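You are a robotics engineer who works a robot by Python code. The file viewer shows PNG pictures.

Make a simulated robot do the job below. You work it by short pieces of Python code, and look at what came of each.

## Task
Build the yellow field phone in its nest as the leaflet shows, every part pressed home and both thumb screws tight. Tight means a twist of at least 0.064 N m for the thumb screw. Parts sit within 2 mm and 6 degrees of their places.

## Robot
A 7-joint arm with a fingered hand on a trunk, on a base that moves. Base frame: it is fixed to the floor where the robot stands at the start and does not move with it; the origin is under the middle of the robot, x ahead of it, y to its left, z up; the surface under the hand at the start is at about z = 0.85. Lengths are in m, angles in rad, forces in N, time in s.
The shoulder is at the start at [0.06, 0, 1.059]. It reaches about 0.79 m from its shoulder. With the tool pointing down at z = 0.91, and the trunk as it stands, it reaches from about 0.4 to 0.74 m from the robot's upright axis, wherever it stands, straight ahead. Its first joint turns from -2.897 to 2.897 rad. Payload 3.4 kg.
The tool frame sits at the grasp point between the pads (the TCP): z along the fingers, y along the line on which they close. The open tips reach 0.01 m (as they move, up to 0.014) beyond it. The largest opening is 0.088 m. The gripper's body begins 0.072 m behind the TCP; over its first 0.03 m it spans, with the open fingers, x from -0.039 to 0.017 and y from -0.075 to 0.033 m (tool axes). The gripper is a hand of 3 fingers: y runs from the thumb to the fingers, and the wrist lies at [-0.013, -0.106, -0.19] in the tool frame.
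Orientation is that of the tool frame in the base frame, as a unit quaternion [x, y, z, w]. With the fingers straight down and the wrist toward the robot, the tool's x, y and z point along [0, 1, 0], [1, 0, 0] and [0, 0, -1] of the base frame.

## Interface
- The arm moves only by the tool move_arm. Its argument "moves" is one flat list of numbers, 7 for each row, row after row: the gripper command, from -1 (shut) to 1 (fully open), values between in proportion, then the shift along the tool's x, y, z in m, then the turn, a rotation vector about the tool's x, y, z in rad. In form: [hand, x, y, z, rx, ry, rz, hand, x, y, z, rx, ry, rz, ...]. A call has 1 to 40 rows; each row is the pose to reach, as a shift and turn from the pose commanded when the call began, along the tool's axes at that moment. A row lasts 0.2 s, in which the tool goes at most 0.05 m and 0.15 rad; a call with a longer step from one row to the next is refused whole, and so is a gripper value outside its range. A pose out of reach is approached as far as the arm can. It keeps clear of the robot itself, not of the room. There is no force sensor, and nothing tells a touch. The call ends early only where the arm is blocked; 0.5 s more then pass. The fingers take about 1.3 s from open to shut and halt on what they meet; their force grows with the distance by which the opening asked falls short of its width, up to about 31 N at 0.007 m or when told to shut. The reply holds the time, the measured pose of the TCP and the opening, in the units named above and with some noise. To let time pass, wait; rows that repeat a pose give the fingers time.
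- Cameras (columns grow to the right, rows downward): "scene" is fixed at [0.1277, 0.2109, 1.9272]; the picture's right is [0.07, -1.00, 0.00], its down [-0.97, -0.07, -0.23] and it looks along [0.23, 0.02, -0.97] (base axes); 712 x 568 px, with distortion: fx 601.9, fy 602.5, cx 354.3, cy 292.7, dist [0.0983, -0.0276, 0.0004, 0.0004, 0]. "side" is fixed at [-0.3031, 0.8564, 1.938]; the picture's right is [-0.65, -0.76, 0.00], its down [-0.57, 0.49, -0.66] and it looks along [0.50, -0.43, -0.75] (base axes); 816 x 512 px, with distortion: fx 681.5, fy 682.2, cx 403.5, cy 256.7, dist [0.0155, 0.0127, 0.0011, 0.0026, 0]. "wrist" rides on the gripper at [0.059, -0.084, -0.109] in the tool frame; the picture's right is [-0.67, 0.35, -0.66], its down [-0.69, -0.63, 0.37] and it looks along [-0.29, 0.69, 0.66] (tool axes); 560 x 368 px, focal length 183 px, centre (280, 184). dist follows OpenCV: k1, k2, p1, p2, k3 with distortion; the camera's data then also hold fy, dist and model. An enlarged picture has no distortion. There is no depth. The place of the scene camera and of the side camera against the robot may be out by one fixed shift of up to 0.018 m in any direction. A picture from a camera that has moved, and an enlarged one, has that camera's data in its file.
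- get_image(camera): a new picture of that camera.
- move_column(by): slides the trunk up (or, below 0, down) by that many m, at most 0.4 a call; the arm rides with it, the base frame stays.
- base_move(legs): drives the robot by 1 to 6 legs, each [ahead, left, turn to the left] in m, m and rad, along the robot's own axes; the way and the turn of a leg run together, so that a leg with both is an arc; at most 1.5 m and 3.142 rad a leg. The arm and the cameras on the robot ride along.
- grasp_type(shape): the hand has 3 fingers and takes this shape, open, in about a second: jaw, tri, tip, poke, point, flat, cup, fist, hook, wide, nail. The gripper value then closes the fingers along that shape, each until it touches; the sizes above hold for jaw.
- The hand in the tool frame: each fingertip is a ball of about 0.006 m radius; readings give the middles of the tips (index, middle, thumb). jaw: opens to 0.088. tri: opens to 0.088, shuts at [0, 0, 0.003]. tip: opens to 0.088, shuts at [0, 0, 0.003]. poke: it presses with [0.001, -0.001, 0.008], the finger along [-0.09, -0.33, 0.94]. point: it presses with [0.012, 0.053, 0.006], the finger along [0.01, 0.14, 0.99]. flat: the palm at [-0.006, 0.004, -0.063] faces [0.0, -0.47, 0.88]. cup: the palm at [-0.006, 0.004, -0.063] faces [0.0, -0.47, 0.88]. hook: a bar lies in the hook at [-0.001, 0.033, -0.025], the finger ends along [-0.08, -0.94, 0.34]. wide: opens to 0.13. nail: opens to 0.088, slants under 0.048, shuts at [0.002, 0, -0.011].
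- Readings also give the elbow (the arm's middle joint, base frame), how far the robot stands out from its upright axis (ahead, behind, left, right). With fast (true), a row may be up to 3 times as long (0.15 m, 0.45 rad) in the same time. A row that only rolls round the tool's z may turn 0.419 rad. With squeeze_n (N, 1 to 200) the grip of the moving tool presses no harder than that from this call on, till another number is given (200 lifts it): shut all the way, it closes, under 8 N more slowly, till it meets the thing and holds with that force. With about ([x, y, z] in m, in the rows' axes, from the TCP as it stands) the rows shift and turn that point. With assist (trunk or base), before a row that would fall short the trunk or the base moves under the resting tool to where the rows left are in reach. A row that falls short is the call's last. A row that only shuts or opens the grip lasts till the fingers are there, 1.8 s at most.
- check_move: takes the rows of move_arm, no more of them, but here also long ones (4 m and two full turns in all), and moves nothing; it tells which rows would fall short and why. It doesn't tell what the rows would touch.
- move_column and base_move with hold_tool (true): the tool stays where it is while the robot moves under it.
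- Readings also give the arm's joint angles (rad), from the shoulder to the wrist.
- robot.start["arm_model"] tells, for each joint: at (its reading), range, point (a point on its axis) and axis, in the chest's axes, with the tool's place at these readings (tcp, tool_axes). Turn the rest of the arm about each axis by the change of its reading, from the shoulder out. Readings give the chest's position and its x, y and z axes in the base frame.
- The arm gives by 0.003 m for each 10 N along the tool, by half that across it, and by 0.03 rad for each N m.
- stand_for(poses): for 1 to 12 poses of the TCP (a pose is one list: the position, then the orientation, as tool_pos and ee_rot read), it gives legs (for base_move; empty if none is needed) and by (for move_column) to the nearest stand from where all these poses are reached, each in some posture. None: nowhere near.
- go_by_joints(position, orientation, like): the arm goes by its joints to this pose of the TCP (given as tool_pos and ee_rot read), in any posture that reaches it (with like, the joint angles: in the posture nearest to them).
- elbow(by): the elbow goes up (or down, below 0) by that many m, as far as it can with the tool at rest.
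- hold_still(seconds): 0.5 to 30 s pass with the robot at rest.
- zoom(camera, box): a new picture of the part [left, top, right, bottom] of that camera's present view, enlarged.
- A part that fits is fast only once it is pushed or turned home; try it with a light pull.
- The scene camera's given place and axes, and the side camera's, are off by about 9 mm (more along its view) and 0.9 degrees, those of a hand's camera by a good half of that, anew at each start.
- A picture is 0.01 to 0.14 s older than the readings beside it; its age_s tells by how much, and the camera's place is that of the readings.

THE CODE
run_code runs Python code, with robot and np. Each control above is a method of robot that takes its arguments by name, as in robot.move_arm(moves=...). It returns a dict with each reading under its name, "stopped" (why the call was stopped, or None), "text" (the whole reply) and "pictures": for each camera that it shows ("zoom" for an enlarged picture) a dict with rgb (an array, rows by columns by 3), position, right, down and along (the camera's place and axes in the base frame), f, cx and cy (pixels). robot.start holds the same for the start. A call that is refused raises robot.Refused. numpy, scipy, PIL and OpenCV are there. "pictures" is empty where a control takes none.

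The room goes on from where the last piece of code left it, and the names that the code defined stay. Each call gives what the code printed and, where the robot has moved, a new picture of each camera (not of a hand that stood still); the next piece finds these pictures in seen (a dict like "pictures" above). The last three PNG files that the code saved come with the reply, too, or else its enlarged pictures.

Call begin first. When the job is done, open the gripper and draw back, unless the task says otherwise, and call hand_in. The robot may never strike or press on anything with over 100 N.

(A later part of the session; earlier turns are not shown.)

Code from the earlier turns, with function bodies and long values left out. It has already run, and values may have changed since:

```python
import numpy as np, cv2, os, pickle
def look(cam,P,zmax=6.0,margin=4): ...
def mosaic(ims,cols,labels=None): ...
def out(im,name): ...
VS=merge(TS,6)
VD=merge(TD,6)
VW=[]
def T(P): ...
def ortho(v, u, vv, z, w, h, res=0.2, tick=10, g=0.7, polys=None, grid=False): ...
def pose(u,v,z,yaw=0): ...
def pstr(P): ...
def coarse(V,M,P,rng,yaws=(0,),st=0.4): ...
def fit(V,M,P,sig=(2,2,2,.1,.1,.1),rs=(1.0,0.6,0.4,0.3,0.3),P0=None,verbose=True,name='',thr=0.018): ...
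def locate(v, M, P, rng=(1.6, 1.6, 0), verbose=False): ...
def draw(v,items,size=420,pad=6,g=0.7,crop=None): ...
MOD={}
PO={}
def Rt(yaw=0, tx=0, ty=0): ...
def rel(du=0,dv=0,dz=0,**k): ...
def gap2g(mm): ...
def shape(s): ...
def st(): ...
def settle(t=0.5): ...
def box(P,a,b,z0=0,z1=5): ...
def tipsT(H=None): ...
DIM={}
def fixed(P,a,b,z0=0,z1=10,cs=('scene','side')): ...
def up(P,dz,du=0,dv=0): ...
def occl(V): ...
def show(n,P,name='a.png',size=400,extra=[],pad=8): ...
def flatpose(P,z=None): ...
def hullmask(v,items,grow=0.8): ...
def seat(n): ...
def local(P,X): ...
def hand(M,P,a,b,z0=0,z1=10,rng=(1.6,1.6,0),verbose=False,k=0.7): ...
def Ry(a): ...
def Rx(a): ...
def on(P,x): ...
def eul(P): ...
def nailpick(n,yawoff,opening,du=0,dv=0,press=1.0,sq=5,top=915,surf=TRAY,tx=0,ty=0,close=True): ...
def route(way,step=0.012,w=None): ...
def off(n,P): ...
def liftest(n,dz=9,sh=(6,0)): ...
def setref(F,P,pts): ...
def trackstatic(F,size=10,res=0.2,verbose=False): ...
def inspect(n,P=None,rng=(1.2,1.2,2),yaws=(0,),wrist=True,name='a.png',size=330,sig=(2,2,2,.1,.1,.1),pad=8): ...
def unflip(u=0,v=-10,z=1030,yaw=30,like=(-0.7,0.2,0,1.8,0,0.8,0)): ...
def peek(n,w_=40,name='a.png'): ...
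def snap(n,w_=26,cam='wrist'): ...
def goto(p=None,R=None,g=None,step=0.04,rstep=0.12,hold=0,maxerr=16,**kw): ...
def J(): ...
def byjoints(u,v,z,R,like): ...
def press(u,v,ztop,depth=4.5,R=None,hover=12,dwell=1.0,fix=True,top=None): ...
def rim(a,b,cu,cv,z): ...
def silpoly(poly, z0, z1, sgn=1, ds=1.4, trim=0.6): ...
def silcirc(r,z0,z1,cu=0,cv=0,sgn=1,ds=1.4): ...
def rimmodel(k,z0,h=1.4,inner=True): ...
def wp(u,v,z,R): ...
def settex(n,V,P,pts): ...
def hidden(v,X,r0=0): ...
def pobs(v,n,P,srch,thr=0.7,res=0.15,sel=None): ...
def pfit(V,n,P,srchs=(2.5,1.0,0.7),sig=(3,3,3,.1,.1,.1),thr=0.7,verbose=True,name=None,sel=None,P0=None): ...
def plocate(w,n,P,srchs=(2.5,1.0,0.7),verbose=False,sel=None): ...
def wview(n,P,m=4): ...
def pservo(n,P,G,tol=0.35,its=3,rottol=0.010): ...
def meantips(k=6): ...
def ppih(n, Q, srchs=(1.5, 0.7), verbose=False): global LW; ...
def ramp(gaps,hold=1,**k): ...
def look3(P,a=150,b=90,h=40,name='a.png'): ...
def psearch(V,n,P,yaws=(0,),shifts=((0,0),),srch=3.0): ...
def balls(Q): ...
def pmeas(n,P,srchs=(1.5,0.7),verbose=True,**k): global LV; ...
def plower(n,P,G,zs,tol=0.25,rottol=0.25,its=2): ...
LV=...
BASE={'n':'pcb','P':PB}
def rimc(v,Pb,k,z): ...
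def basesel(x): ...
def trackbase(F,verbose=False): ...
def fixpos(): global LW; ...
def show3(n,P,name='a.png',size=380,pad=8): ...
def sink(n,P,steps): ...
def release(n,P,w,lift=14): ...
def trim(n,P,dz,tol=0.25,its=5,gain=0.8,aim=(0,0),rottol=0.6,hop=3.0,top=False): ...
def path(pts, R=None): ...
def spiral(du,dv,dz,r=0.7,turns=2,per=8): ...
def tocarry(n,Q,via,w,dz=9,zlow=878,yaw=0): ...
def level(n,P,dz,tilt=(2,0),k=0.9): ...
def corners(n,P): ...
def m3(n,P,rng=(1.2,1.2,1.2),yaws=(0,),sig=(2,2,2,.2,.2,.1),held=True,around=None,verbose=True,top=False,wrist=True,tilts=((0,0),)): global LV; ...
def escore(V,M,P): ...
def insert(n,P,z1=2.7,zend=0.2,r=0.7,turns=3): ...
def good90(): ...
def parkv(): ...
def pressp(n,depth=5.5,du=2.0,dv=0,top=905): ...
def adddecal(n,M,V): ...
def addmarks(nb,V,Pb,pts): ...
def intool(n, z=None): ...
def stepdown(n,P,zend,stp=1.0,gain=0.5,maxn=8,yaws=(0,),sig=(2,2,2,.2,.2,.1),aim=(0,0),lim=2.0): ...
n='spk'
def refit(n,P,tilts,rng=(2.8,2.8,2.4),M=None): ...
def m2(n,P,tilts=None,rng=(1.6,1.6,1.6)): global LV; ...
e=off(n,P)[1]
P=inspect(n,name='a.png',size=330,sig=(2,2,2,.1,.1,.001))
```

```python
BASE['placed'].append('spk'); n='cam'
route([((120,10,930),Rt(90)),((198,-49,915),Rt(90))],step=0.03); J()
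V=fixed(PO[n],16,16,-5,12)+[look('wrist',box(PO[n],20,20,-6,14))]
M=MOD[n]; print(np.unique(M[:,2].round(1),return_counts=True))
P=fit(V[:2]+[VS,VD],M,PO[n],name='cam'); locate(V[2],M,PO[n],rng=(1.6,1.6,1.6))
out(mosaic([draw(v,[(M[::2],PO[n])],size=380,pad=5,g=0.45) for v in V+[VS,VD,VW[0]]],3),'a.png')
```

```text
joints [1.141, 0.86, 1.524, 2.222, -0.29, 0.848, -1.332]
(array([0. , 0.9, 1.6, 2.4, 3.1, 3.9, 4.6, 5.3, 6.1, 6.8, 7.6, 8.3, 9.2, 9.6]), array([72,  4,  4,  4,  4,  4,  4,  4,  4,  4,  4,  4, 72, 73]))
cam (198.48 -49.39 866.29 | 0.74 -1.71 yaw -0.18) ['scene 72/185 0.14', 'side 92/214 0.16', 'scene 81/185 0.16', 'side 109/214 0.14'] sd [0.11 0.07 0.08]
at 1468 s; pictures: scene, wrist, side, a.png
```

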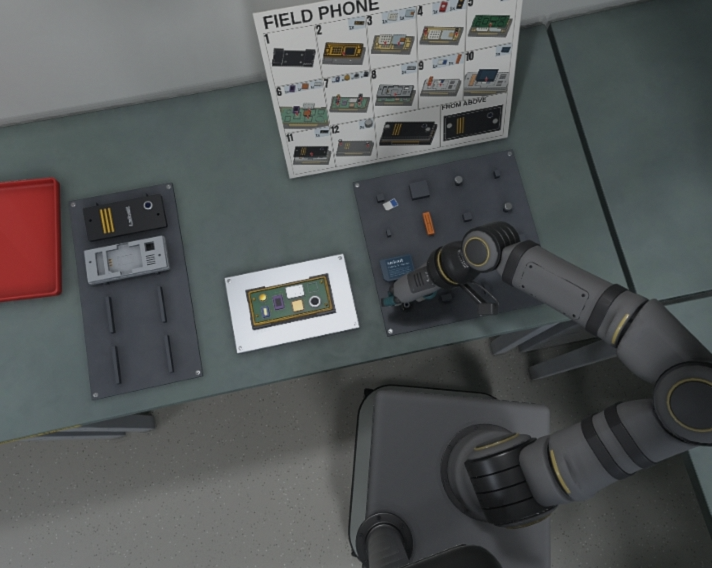

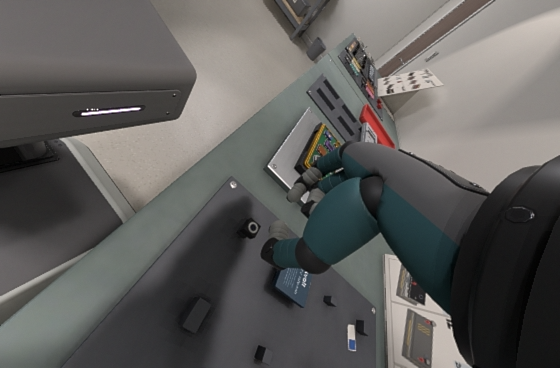

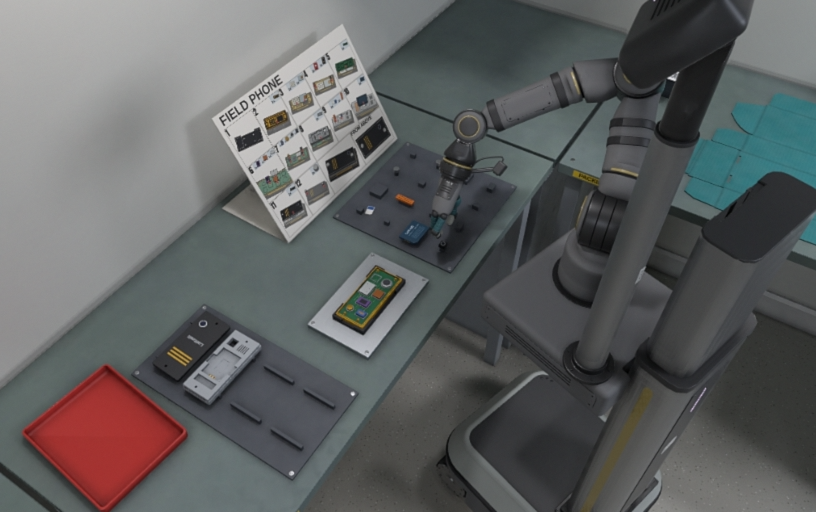

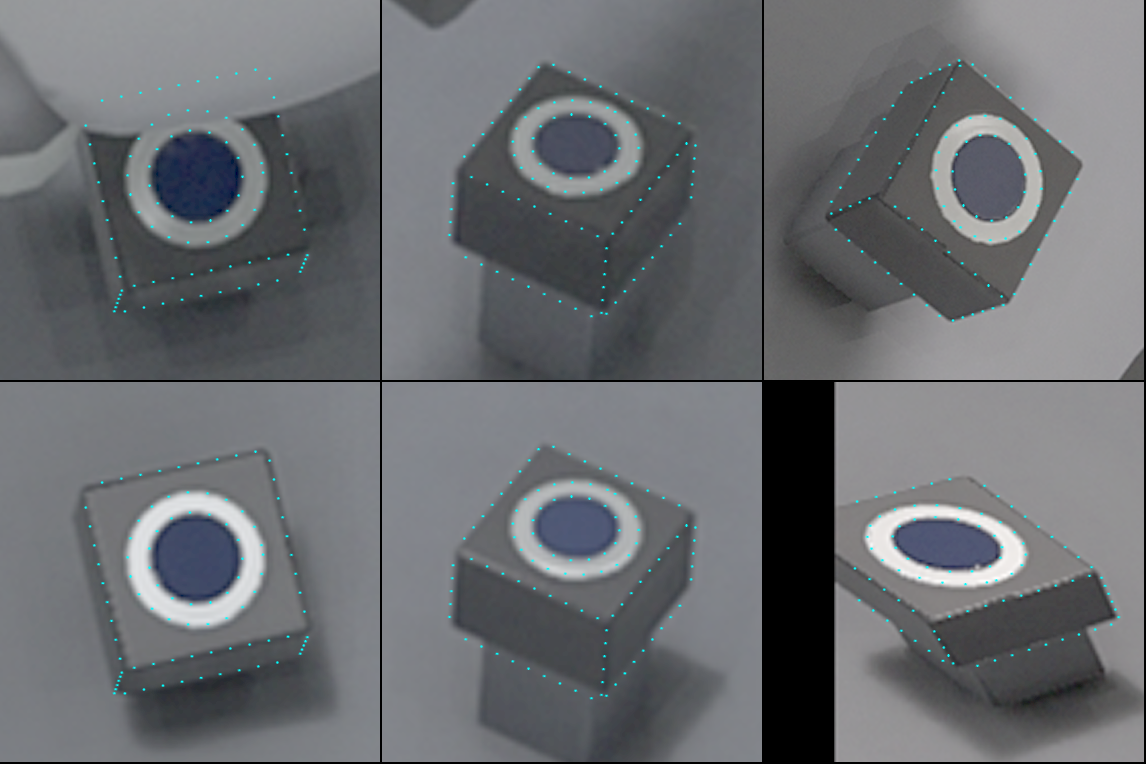

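```python
NAILC=np.array([2.0,-0.6,-11.0])
nailpick(n,90.4,22,surf=871.6,press=0,close=False)
w=hand(MOD[n],PO[n],18,18,0,10); print([local(PO[n],t).round(1) for t in tipsT(w.H)[::2]],local(PO[n],on(w.H,NAILC)))
e=local(PO[n],on(w.H,NAILC))
if abs(e[0])<1.3 and abs(e[1])<1.5 and 10.2<e[2]<13.2:
    goto(g=gap2g(3),hold=4,squeeze_n=5); settle(); st()
    Q=liftest(n,dz=6,sh=(2,0)); print(pstr(Q))
```

```text
servo 2 d=[-0.53 -0.08 -0.87] rot(mrad)=[-2.3 -3.1  2.3]
servo 1 d=[ 0.4  -0.12  0.4 ] rot(mrad)=[-1.1 -2.4  1.7]
t 1474.9 cmd [197.91 -47.37 870.96] read-cmd [0.1 0.3 0.1] gap 21.9 tips [[1.6, 17.1, -9.9], [-8.3, -2.9, -40.3], [2.0, -17.5, -11.2]]
t 1476.1 cmd [197.91 -47.37 867.06] read-cmd [ 1.9 -0.4  0. ] gap 21.9 tips [[1.6, 17.1, -9.9], [-8.3, -2.9, -40.3], [2.0, -17.5, -11.2]]
[array([-17.4,   0.7,  10.7]), array([17.2,  0.6, 12.1])] [ 0.3008  0.4425 11.837 ]
t 1478.4 cmd [197.91 -47.37 867.06] read-cmd [ 0.8 -1.8  0. ] gap 9.2 tips [[2.6, 9.2, -9.7], [-8.1, -1.8, -47.9], [2.1, -12.8, -11.7]]
t 1482.2 cmd [197.91 -47.37 873.06] read-cmd [ 0.4 -0.8  0.5] gap 8.6 tips [[2.6, 9.2, -9.7], [-8.1, -1.8, -47.9], [2.1, -12.8, -11.7]]
cam (200.03 -50.69 872.11 | 2.67 5.79 yaw 1.50) ['scene 58/162 0.06', 'side 78/149 0.13'] sd [0.21 0.09 0.18]
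  wrist (199.60 -49.03 870.88 | 3.52 6.34 yaw 0.47) ['wrist 115/125 0.06'] sd [0.42 0.23 0.46]
tips in part [[-10.7, -0.3, 12.0], [10.9, 0.3, 16.5]]
shift [-0.11  0.34  0.26] turn [-0.7 -0.2  0.4]
t 1486.3 cmd [197.91 -47.37 873.06] read-cmd [ 1.1  0.3 -0.2] gap 8.5 tips [[2.6, 9.2, -9.7], [-8.1, -1.8, -47.9], [2.5, -13.7, -12.1]]
cam (199.86 -50.04 871.65 | 4.03 6.66 yaw 1.05) ['scene 45/135 0.06', 'side 98/156 0.09'] sd [0.23 0.14 0.19]
  wrist (199.28 -48.53 870.37 | 3.82 7.22 yaw 0.04) ['wrist 115/131 0.05'] sd [0.39 0.22 0.43]
tips in part [[-11.3, 1.2, 9.6], [11.2, 1.3, 14.8]]
(1.34 0.32 3.65 | -176.20 -7.45 yaw -90.11)
at 1486 s; pictures: scene, wrist, side, a.png
```

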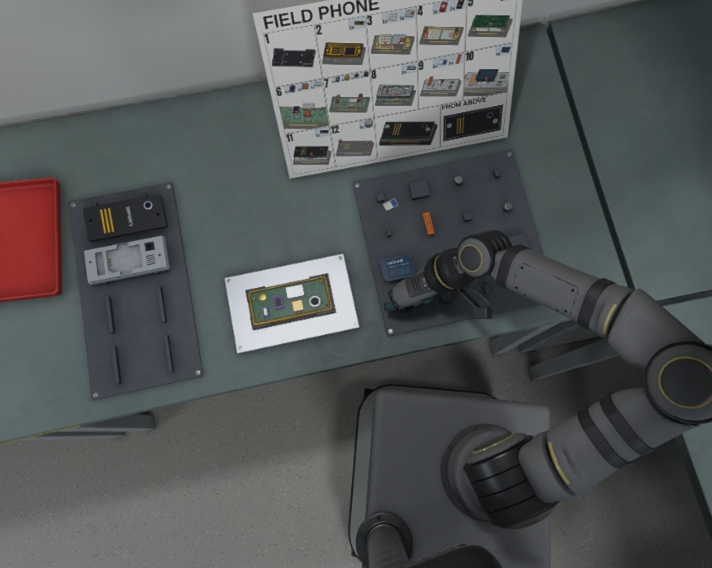

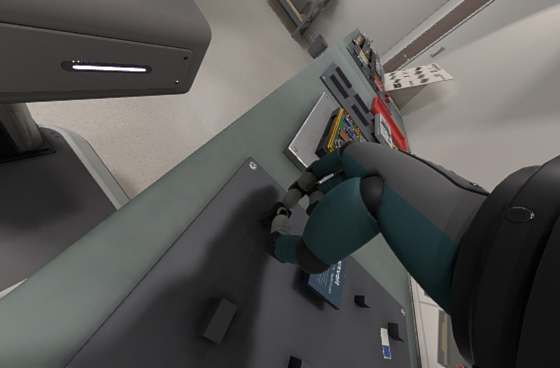

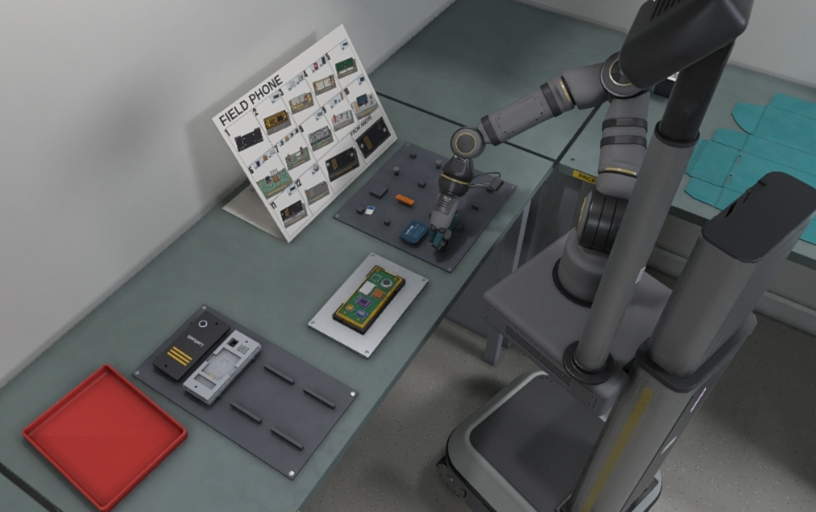

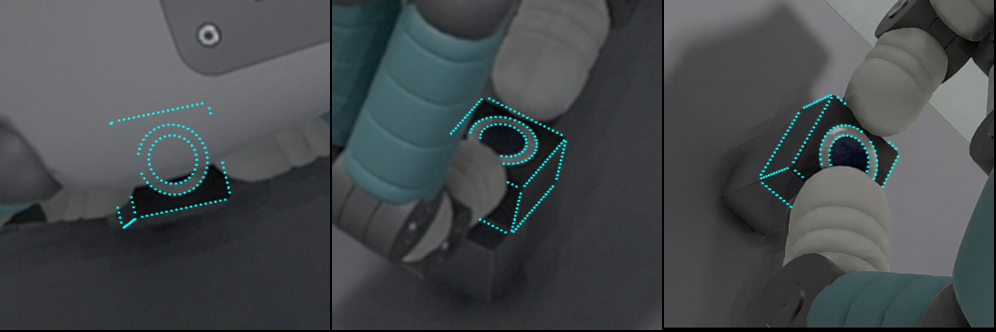

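```python
Q=(Q[0],np.array([2.0,-0.2,2.6]))
P=tocarry(n,Q,[(160,-25),(120,10)],5,zlow=880,dz=9); show3(n,P,'b.png')
P=level(n,P,5.5,tilt=(2,2)); P=stepdown(n,P,2.8,stp=1.3,yaws=(-2,0,2)); corners(n,P); show3(n,P)
```

```text
t 1493.4 cmd [ 42.07  16.62 891.14] read-cmd [ 0.3 -1.2  0.7] gap 7.3 tips [[2.9, 8.7, -9.8], [-8.1, -1.8, -47.9], [1.6, -13.9, -11.3]]
joints [0.234, 0.852, 1.136, 1.787, -0.363, 0.777, -0.937]
shift [-1.07 -0.48  1.11] turn [ 0.1 -2.8 -1.6]
cam off seat (2.26 -0.05 9.75 | 2.22 0.95 yaw 2.11) [14] abs (44.90 14.34 888.49 | 2.26 0.69 yaw 1.99) ['scene 78/150 0.13', 'side 63/163 0.18', 'wrist 79/134 0.10'] sd [0.14 0.07 0.08]
cam off seat (-0.46 -0.12 6.02 | 2.69 4.07 yaw -0.10) [14] abs (42.10 14.30 884.75 | 2.71 4.16 yaw -0.16) ['scene 87/153 0.10', 'side 78/157 0.13', 'wrist 87/131 0.09'] sd [0.12 0.07 0.08]
cam off seat (-0.52 0.50 4.25 | 2.96 2.68 yaw -0.65) [14] abs (42.05 14.91 882.98 | 2.97 2.66 yaw -0.73) ['scene 100/150 0.11', 'side 70/167 0.15', 'wrist 77/139 0.09'] sd [0.12 0.07 0.08]
   read-cmd z -0.8 gap 7.0
cam off seat (0.09 0.04 2.87 | 4.46 -0.76 yaw -0.50) [14] abs (42.72 14.49 881.60 | 4.51 -0.98 yaw -0.46) ['scene 91/145 0.10', 'side 73/153 0.13', 'wrist 69/130 0.11'] sd [0.17 0.07 0.08]
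   read-cmd z -0.2 gap 7.8
cam off seat (0.48 -1.06 2.12 | -1.14 -1.76 yaw -1.02) [12] abs (43.11 13.40 880.86 | -1.17 -2.01 yaw -1.10) ['scene 72/148 0.13', 'side 71/159 0.13', 'wrist 60/142 0.11'] sd [0.17 0.07 0.09]
   read-cmd z -0.7 gap 7.8
[[-6.49, -7.8, 2.05], [7.2, -8.05, 2.47], [7.45, 5.68, 2.19], [-6.24, 5.93, 1.77]]
at 1499 s; pictures: scene, wrist, side, b.png, a.png
```

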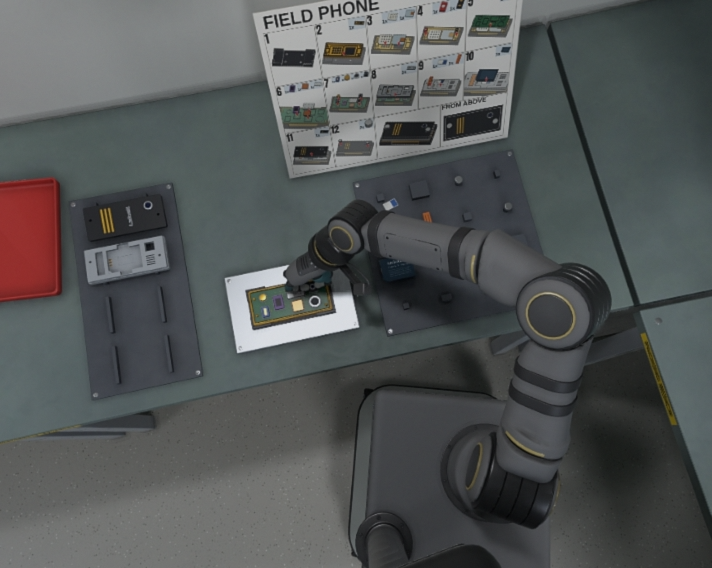

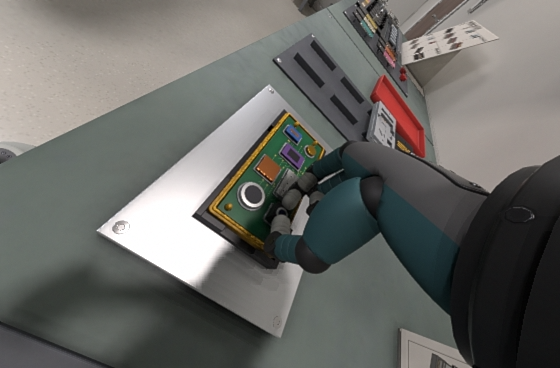

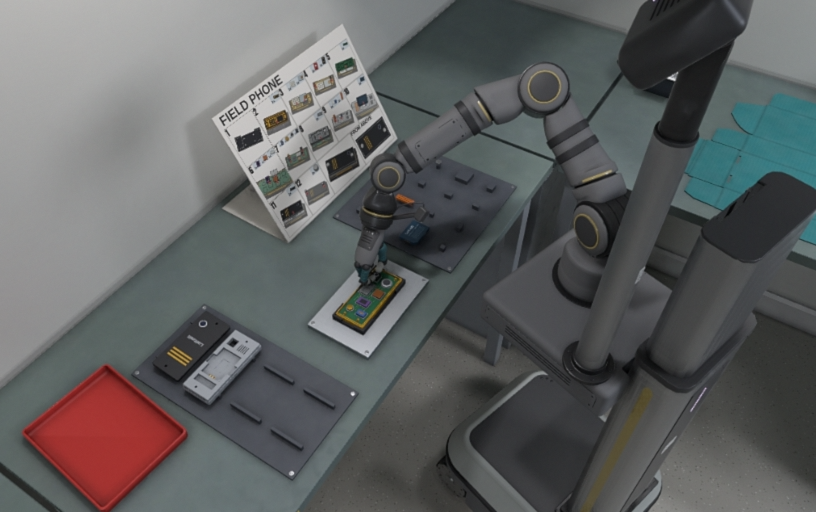

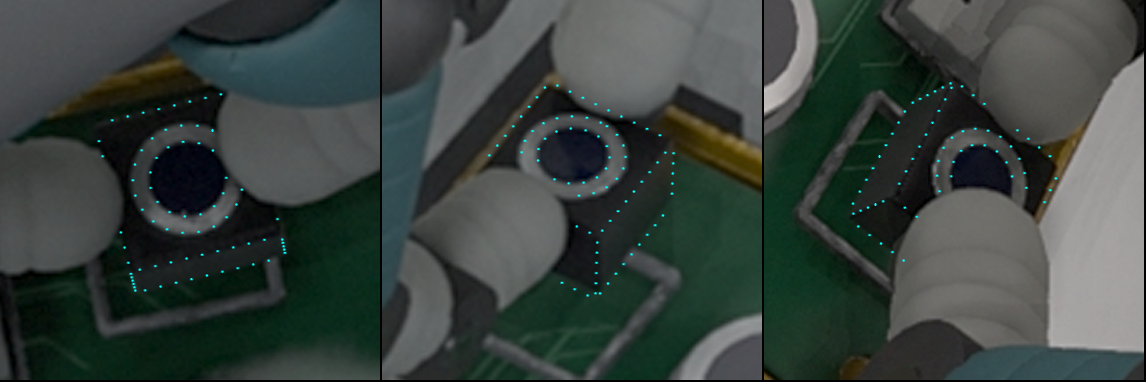

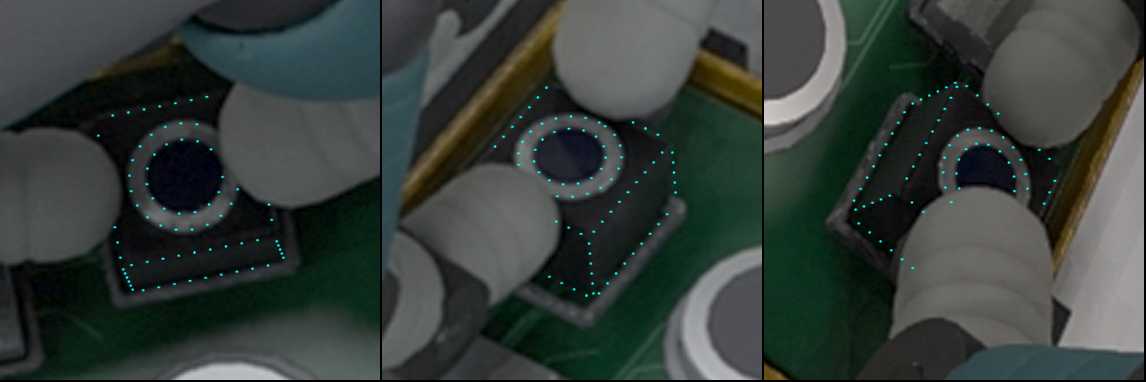

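```python
rel(-0.3,0.8,0.2,step=0.0004); spiral(0,0,-1.9,r=0.7,turns=3); st(); P=m3(n,up(seat(n),0.5),yaws=(-2,0,2),tilts=((0,0),(4,0),(0,4))); corners(n,P); show3(n,P)
```

```text
t 1505.6 cmd [ 40.08  17.36 882.03] read-cmd [-0.6 -0.3 -0.3] gap 7.8 tips [[2.9, 8.7, -9.8], [-8.1, -1.8, -47.9], [1.6, -13.2, -10.8]]
cam off seat (-0.41 1.01 1.04 | 3.74 -1.28 yaw -1.12) [14] abs (42.17 15.32 879.77 | 3.78 -1.35 yaw -1.15) ['scene 83/146 0.11', 'side 80/154 0.12', 'wrist 76/135 0.08'] sd [0.14 0.08 0.08]
[[-7.39, -5.7, 0.44], [6.31, -5.97, 0.75], [6.56, 7.73, 1.64], [-7.14, 8.0, 1.34]]
at 1506 s; pictures: scene, wrist, side, a.png
```

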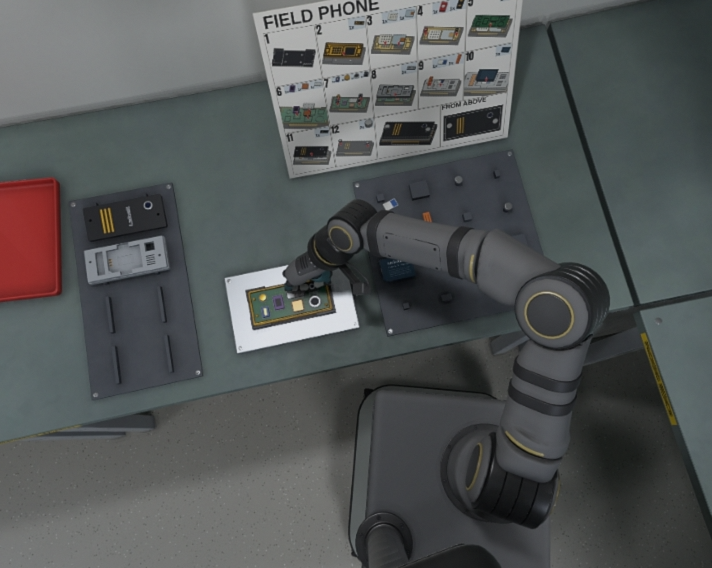

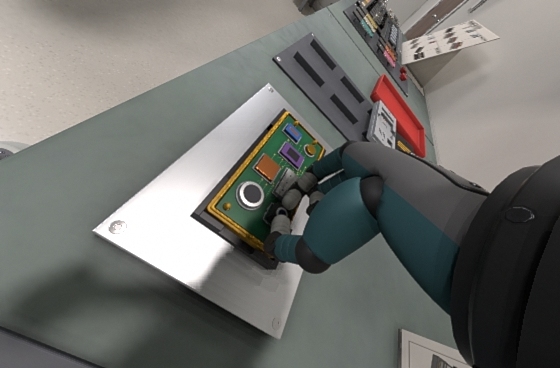

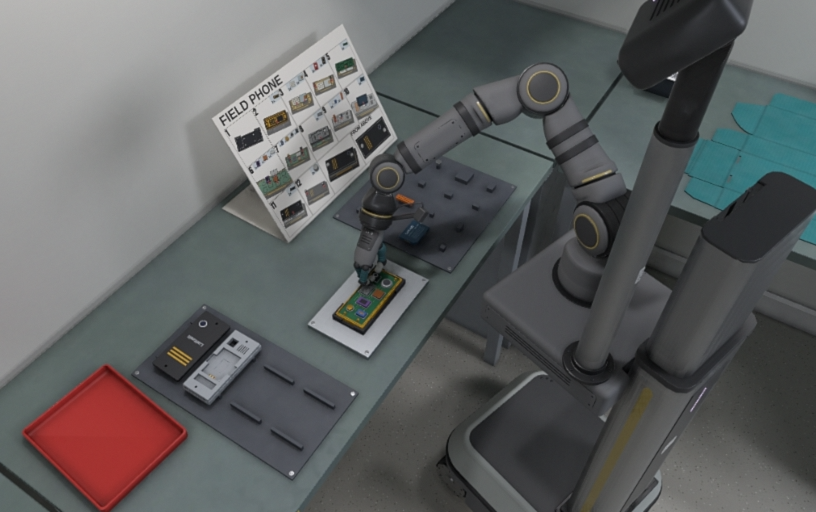

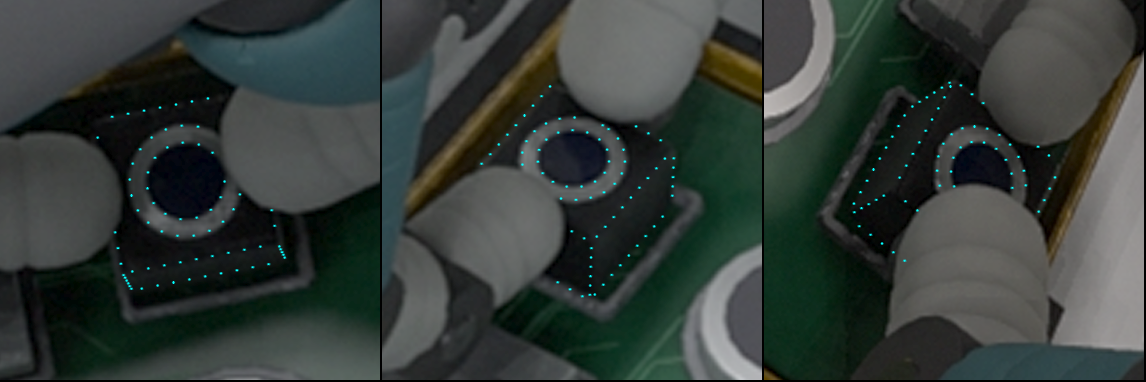

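```python
rel(0.3,-1.0,0,step=0.0003); rel(0,0,-0.9,step=0.0004); settle(); st(); P=m3(n,up(seat(n),0.2),yaws=(-2,0,2),tilts=((0,0),(4,0))); corners(n,P); show3(n,P,'b.png',size=330)
E=off(n,P)
if E[1][2]<0.6 and max(abs(E[1][:2]))<0.6:
    ramp([12,17],hold=3); st(); rel(dz=4,step=0.001); rel(dz=14,step=0.005); parkv()
    P=inspect(n,name='a.png',size=330)
```

```text
t 1508.0 cmd [ 40.38  16.36 881.13] read-cmd [-1.  -0.2 -0.3] gap 7.8 tips [[2.9, 8.7, -9.8], [-8.1, -1.8, -47.9], [1.6, -13.2, -10.8]]
cam off seat (0.14 -0.35 0.21 | 1.37 -3.95 yaw -1.59) [12] abs (42.74 13.91 878.95 | 1.37 -4.16 yaw -1.63) ['scene 71/144 0.13', 'side 71/151 0.12', 'wrist 71/136 0.10'] sd [0.15 0.07 0.09]
[[-6.87, -7.03, -0.43], [6.79, -7.41, 0.51], [7.15, 6.32, 0.84], [-6.52, 6.7, -0.1]]
t 1511.3 cmd [ 40.38  16.36 881.13] read-cmd [-1.  -0.2 -0.3] gap 17.5 tips [[2.8, 15.4, -10.1], [-8.5, -2.5, -39.1], [2.1, -16.7, -10.9]]
cam off seat (-0.21 -0.04 -0.67 | -0.49 -0.38 yaw 0.32) [18] abs (42.37 14.23 878.06 | -0.51 -0.38 yaw 0.32) ['scene 82/145 0.13', 'side 120/145 0.07', 'wrist 105/145 0.08'] sd [0.1  0.12 0.06]
at 1516 s; pictures: scene, wrist, side, b.png, a.png
```

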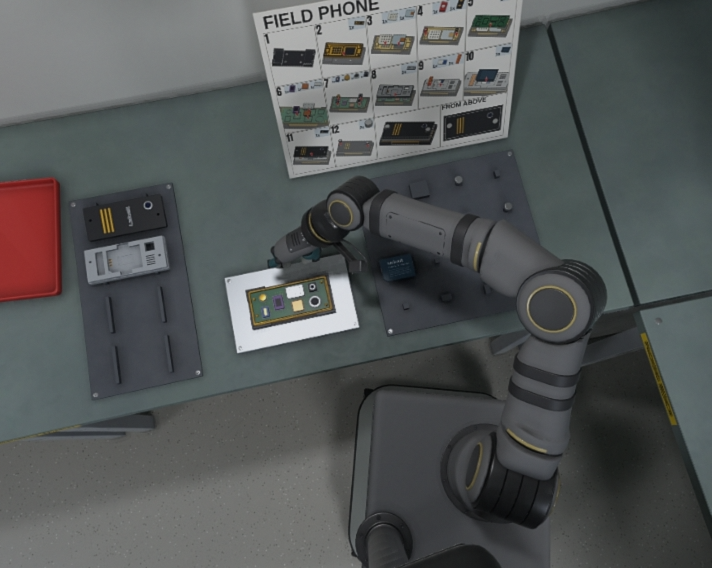

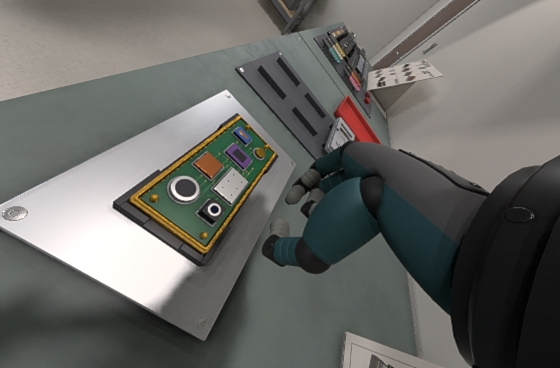

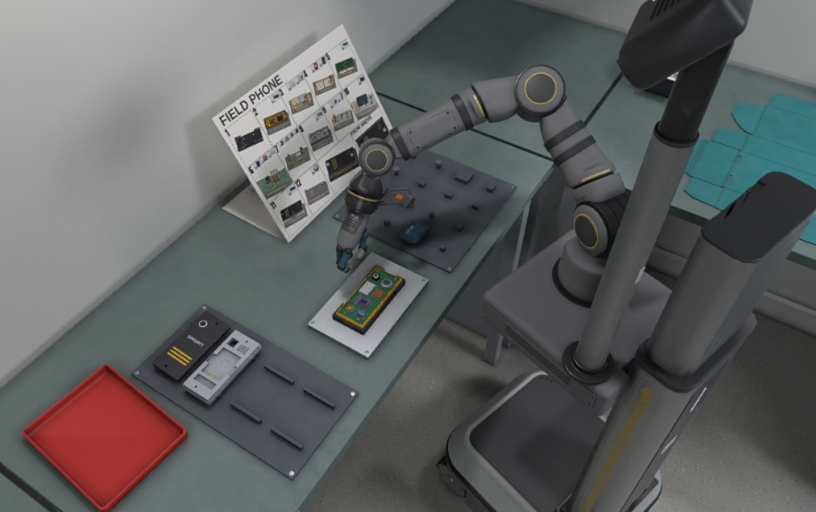

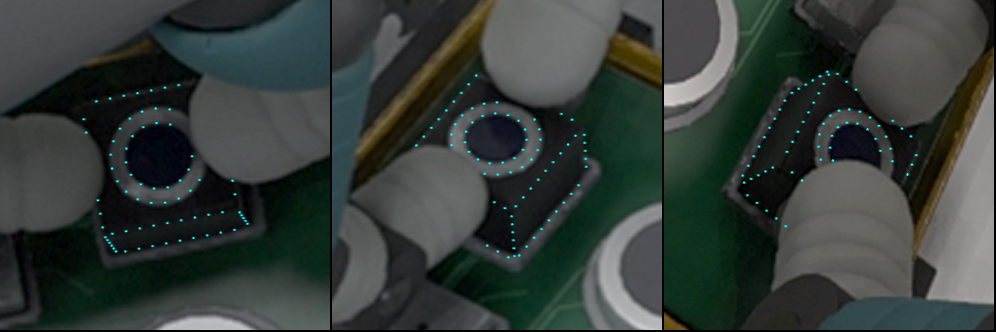

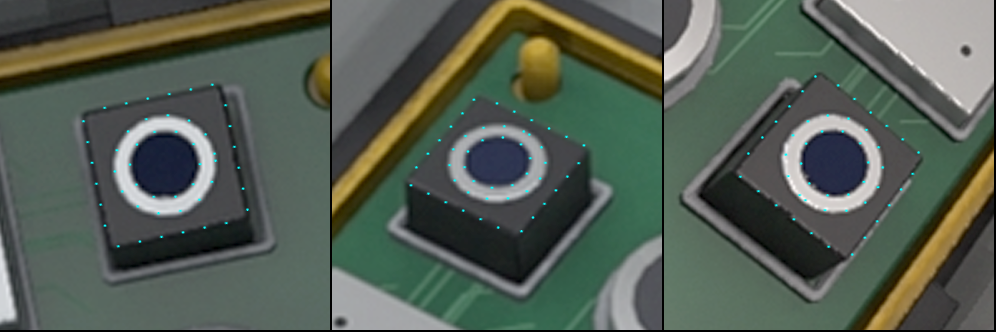

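```python
BASE['placed'].append('cam'); shape('poke')
for k in ('blue','motor','spk','cam'): pressp(k,depth=3.8,du=1.2,top=908)
parkv()
for k in BASE['placed']: inspect(k,name=None,sig=(2,2,2,.1,.1,.001 if k in('motor','spk') else .1))
FB=fixed(BASE['P'],150,74,-2,10); out(np.vstack([ortho(v,0,0,881,156,76,0.15) for v in FB]),'a.png')
```

```text
corr [ 0.4  0.4 -0.1]
  press give 3.4 ball [-45.  -10.3 889.3] tip [-44.3 -10.5 889.3]
  corr [ 0.3  0.1 -0. ]
  press give 4.8 ball [-43.1  13.5 890.4] tip [-41.1  13.2 890.1]
  corr [-0.8  0.4 -0.7]
  press give 3.8 ball [ 41.9 -12.6 890.1] tip [ 43.1 -12.9 890.8]
  corr [-0.2  1.3 -0.6]
  press give 2.0 ball [ 42.5  14.1 893.6] tip [ 43.9  13.5 894.7]
shield off seat (-0.03 0.08 -0.50 | 0.10 -0.17 yaw 0.17) [11] abs (10.72 14.19 878.23 | 0.11 -0.17 yaw 0.13) ['scene 48/132 0.23', 'side 99/132 0.06', 'wrist 88/132 0.06'] sd [0.04 0.05 0.05]
brown off seat (0.07 -0.34 -0.27 | -1.85 0.09 yaw 0.87) [18] abs (10.82 -12.20 878.46 | -1.85 0.05 yaw 0.84) ['scene 30/92 0.25', 'side 55/92 0.13', 'wrist 61/92 0.10'] sd [0.05 0.05 0.07]
purple off seat (0.14 0.05 -0.45 | 0.38 0.56 yaw -0.13) [14] abs (-21.06 1.25 878.28 | 0.40 0.56 yaw -0.16) ['scene 42/62 0.09', 'side 57/62 0.05', 'wrist 62/62 0.03'] sd [0.07 0.07 0.06]
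blue off seat (-0.05 0.07 -0.47 | 0.64 0.61 yaw 0.72) [15] abs (-46.29 -10.76 878.26 | 0.68 0.60 yaw 0.69) ['scene 46/114 0.18', 'side 95/114 0.10', 'wrist 66/114 0.10'] sd [0.06 0.06 0.05]
motor off seat (-0.27 0.01 -0.38 | 0.90 2.63 yaw 0.02) [18] abs (-46.53 15.18 878.36 | 0.96 2.73 yaw 0.01) ['scene 21/52 0.17', 'side 25/52 0.16', 'wrist 41/52 0.08'] sd [0.11 0.12 0.08]
spk off seat (0.14 0.05 -0.63 | 0.01 -0.62 yaw 0.02) [18] abs (41.92 -10.79 878.10 | 0.01 -0.63 yaw -0.01) ['scene 107/153 0.10', 'side 120/153 0.08', 'wrist 115/153 0.09'] sd [0.05 0.06 0.05]
cam off seat (0.07 0.01 -0.62 | -0.73 -0.12 yaw 0.65) [18] abs (42.84 15.13 878.11 | -0.72 -0.13 yaw 0.69) ['scene 79/145 0.12', 'side 116/145 0.07', 'wrist 110/145 0.08'] sd [0.1  0.12 0.06]
at 1556 s; pictures: scene, wrist, side, a.png
```

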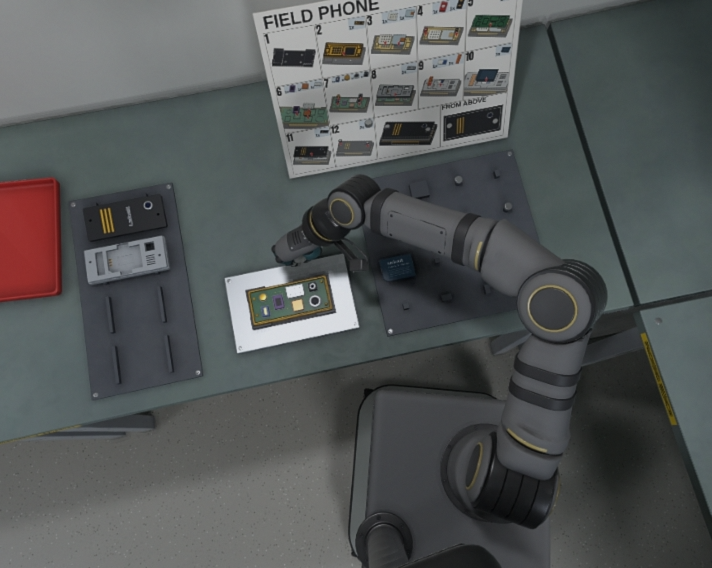

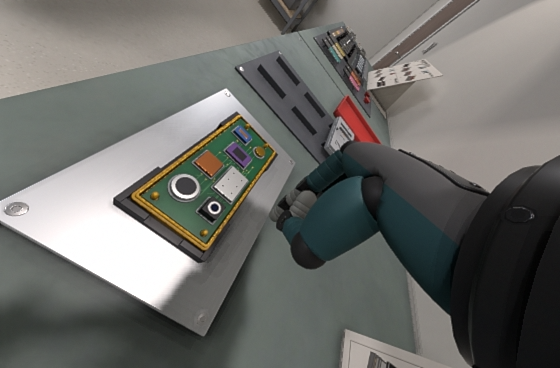

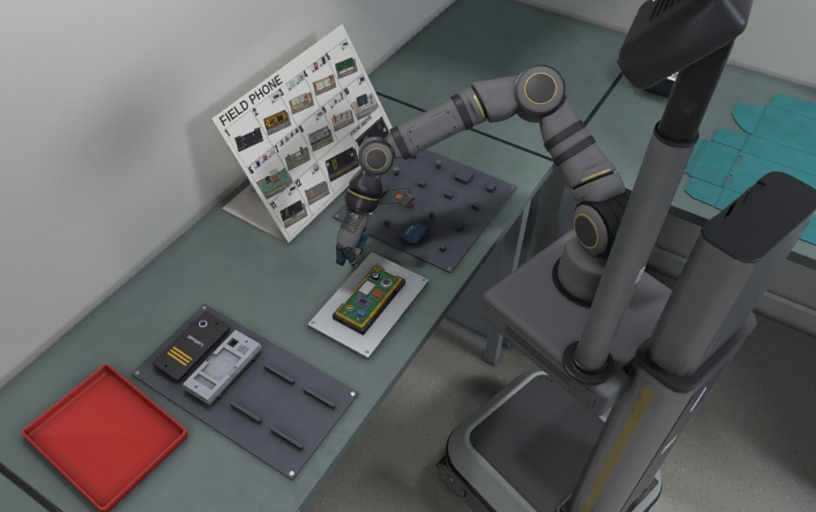

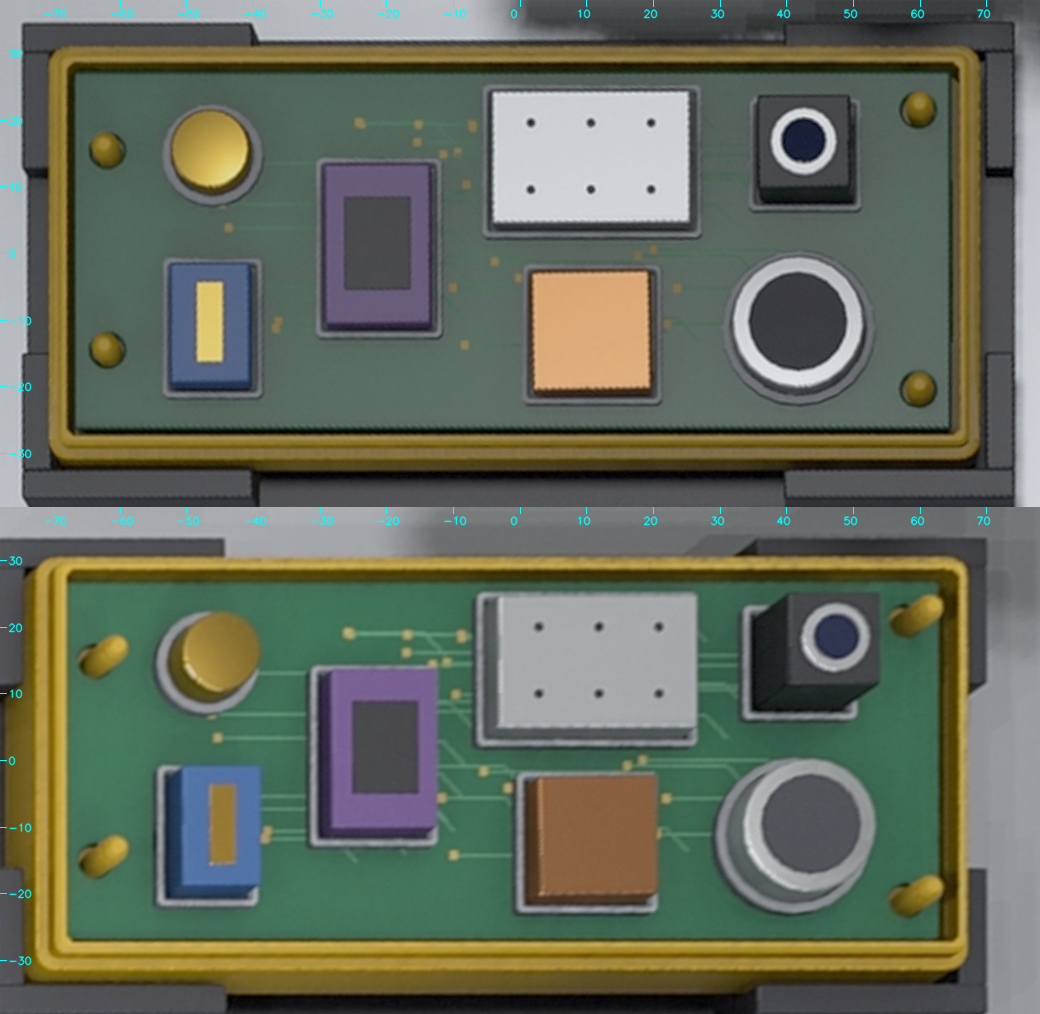

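```python
for k in ('cam','spk','blue'): pressp(k,depth=5.5,du=1.8,top=908)
parkv()
for k in ('cam','spk','blue'): inspect(k,name=None,sig=(2,2,2,.1,.1,.001 if k in('motor','spk') else .1))
FF=fixed(pose(-270.5,135.1,866.2),150,74,0,15)
out(np.vstack([ortho(v,-270.5,135.1,880.3,156,80,0.15,g=1.0) for v in FF]),'a.png')
out(np.vstack([ortho(v,-270.5,135.1,880.3,156,80,0.15,g=1.0) for v in VW[8:10]]),'b.png')
out(FF[1].rgb,'c.png')
```

```text
corr [-0.3  0.3 -0.1]
  press give 5.4 ball [ 43.1  15.6 893.7] tip [ 44.2  15.6 894.5]
  corr [-0.4  0.5 -0.5]
  press give 5.2 ball [ 42.9 -10.3 890.1] tip [ 44.2 -10.  891.1]
  corr [-1.3 -0.4  0.4]
  press give 4.9 ball [-47.6 -10.9 890.1] tip [-47.  -11.6 890. ]
cam off seat (0.07 0.03 -0.61 | -0.71 -0.04 yaw 0.70) [16] abs (43.05 15.01 878.12 | -0.73 -0.04 yaw 0.69) ['scene 75/145 0.14', 'side 115/145 0.07', 'wrist 111/145 0.08'] sd [0.1  0.12 0.06]
spk off seat (0.14 0.04 -0.62 | -0.19 -0.59 yaw 0.00) [17] abs (42.12 -10.95 878.11 | -0.20 -0.61 yaw -0.04) ['scene 105/153 0.10', 'side 120/153 0.08', 'wrist 118/153 0.07'] sd [0.05 0.06 0.05]
blue off seat (-0.07 0.04 -0.38 | 0.51 0.84 yaw 0.35) [17] abs (-46.10 -10.94 878.35 | 0.52 0.86 yaw 0.35) ['scene 41/114 0.20', 'side 88/114 0.07', 'wrist 78/114 0.08'] sd [0.06 0.06 0.04]
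at 1585 s; pictures: scene, wrist, side, a.png, b.png, c.png
```

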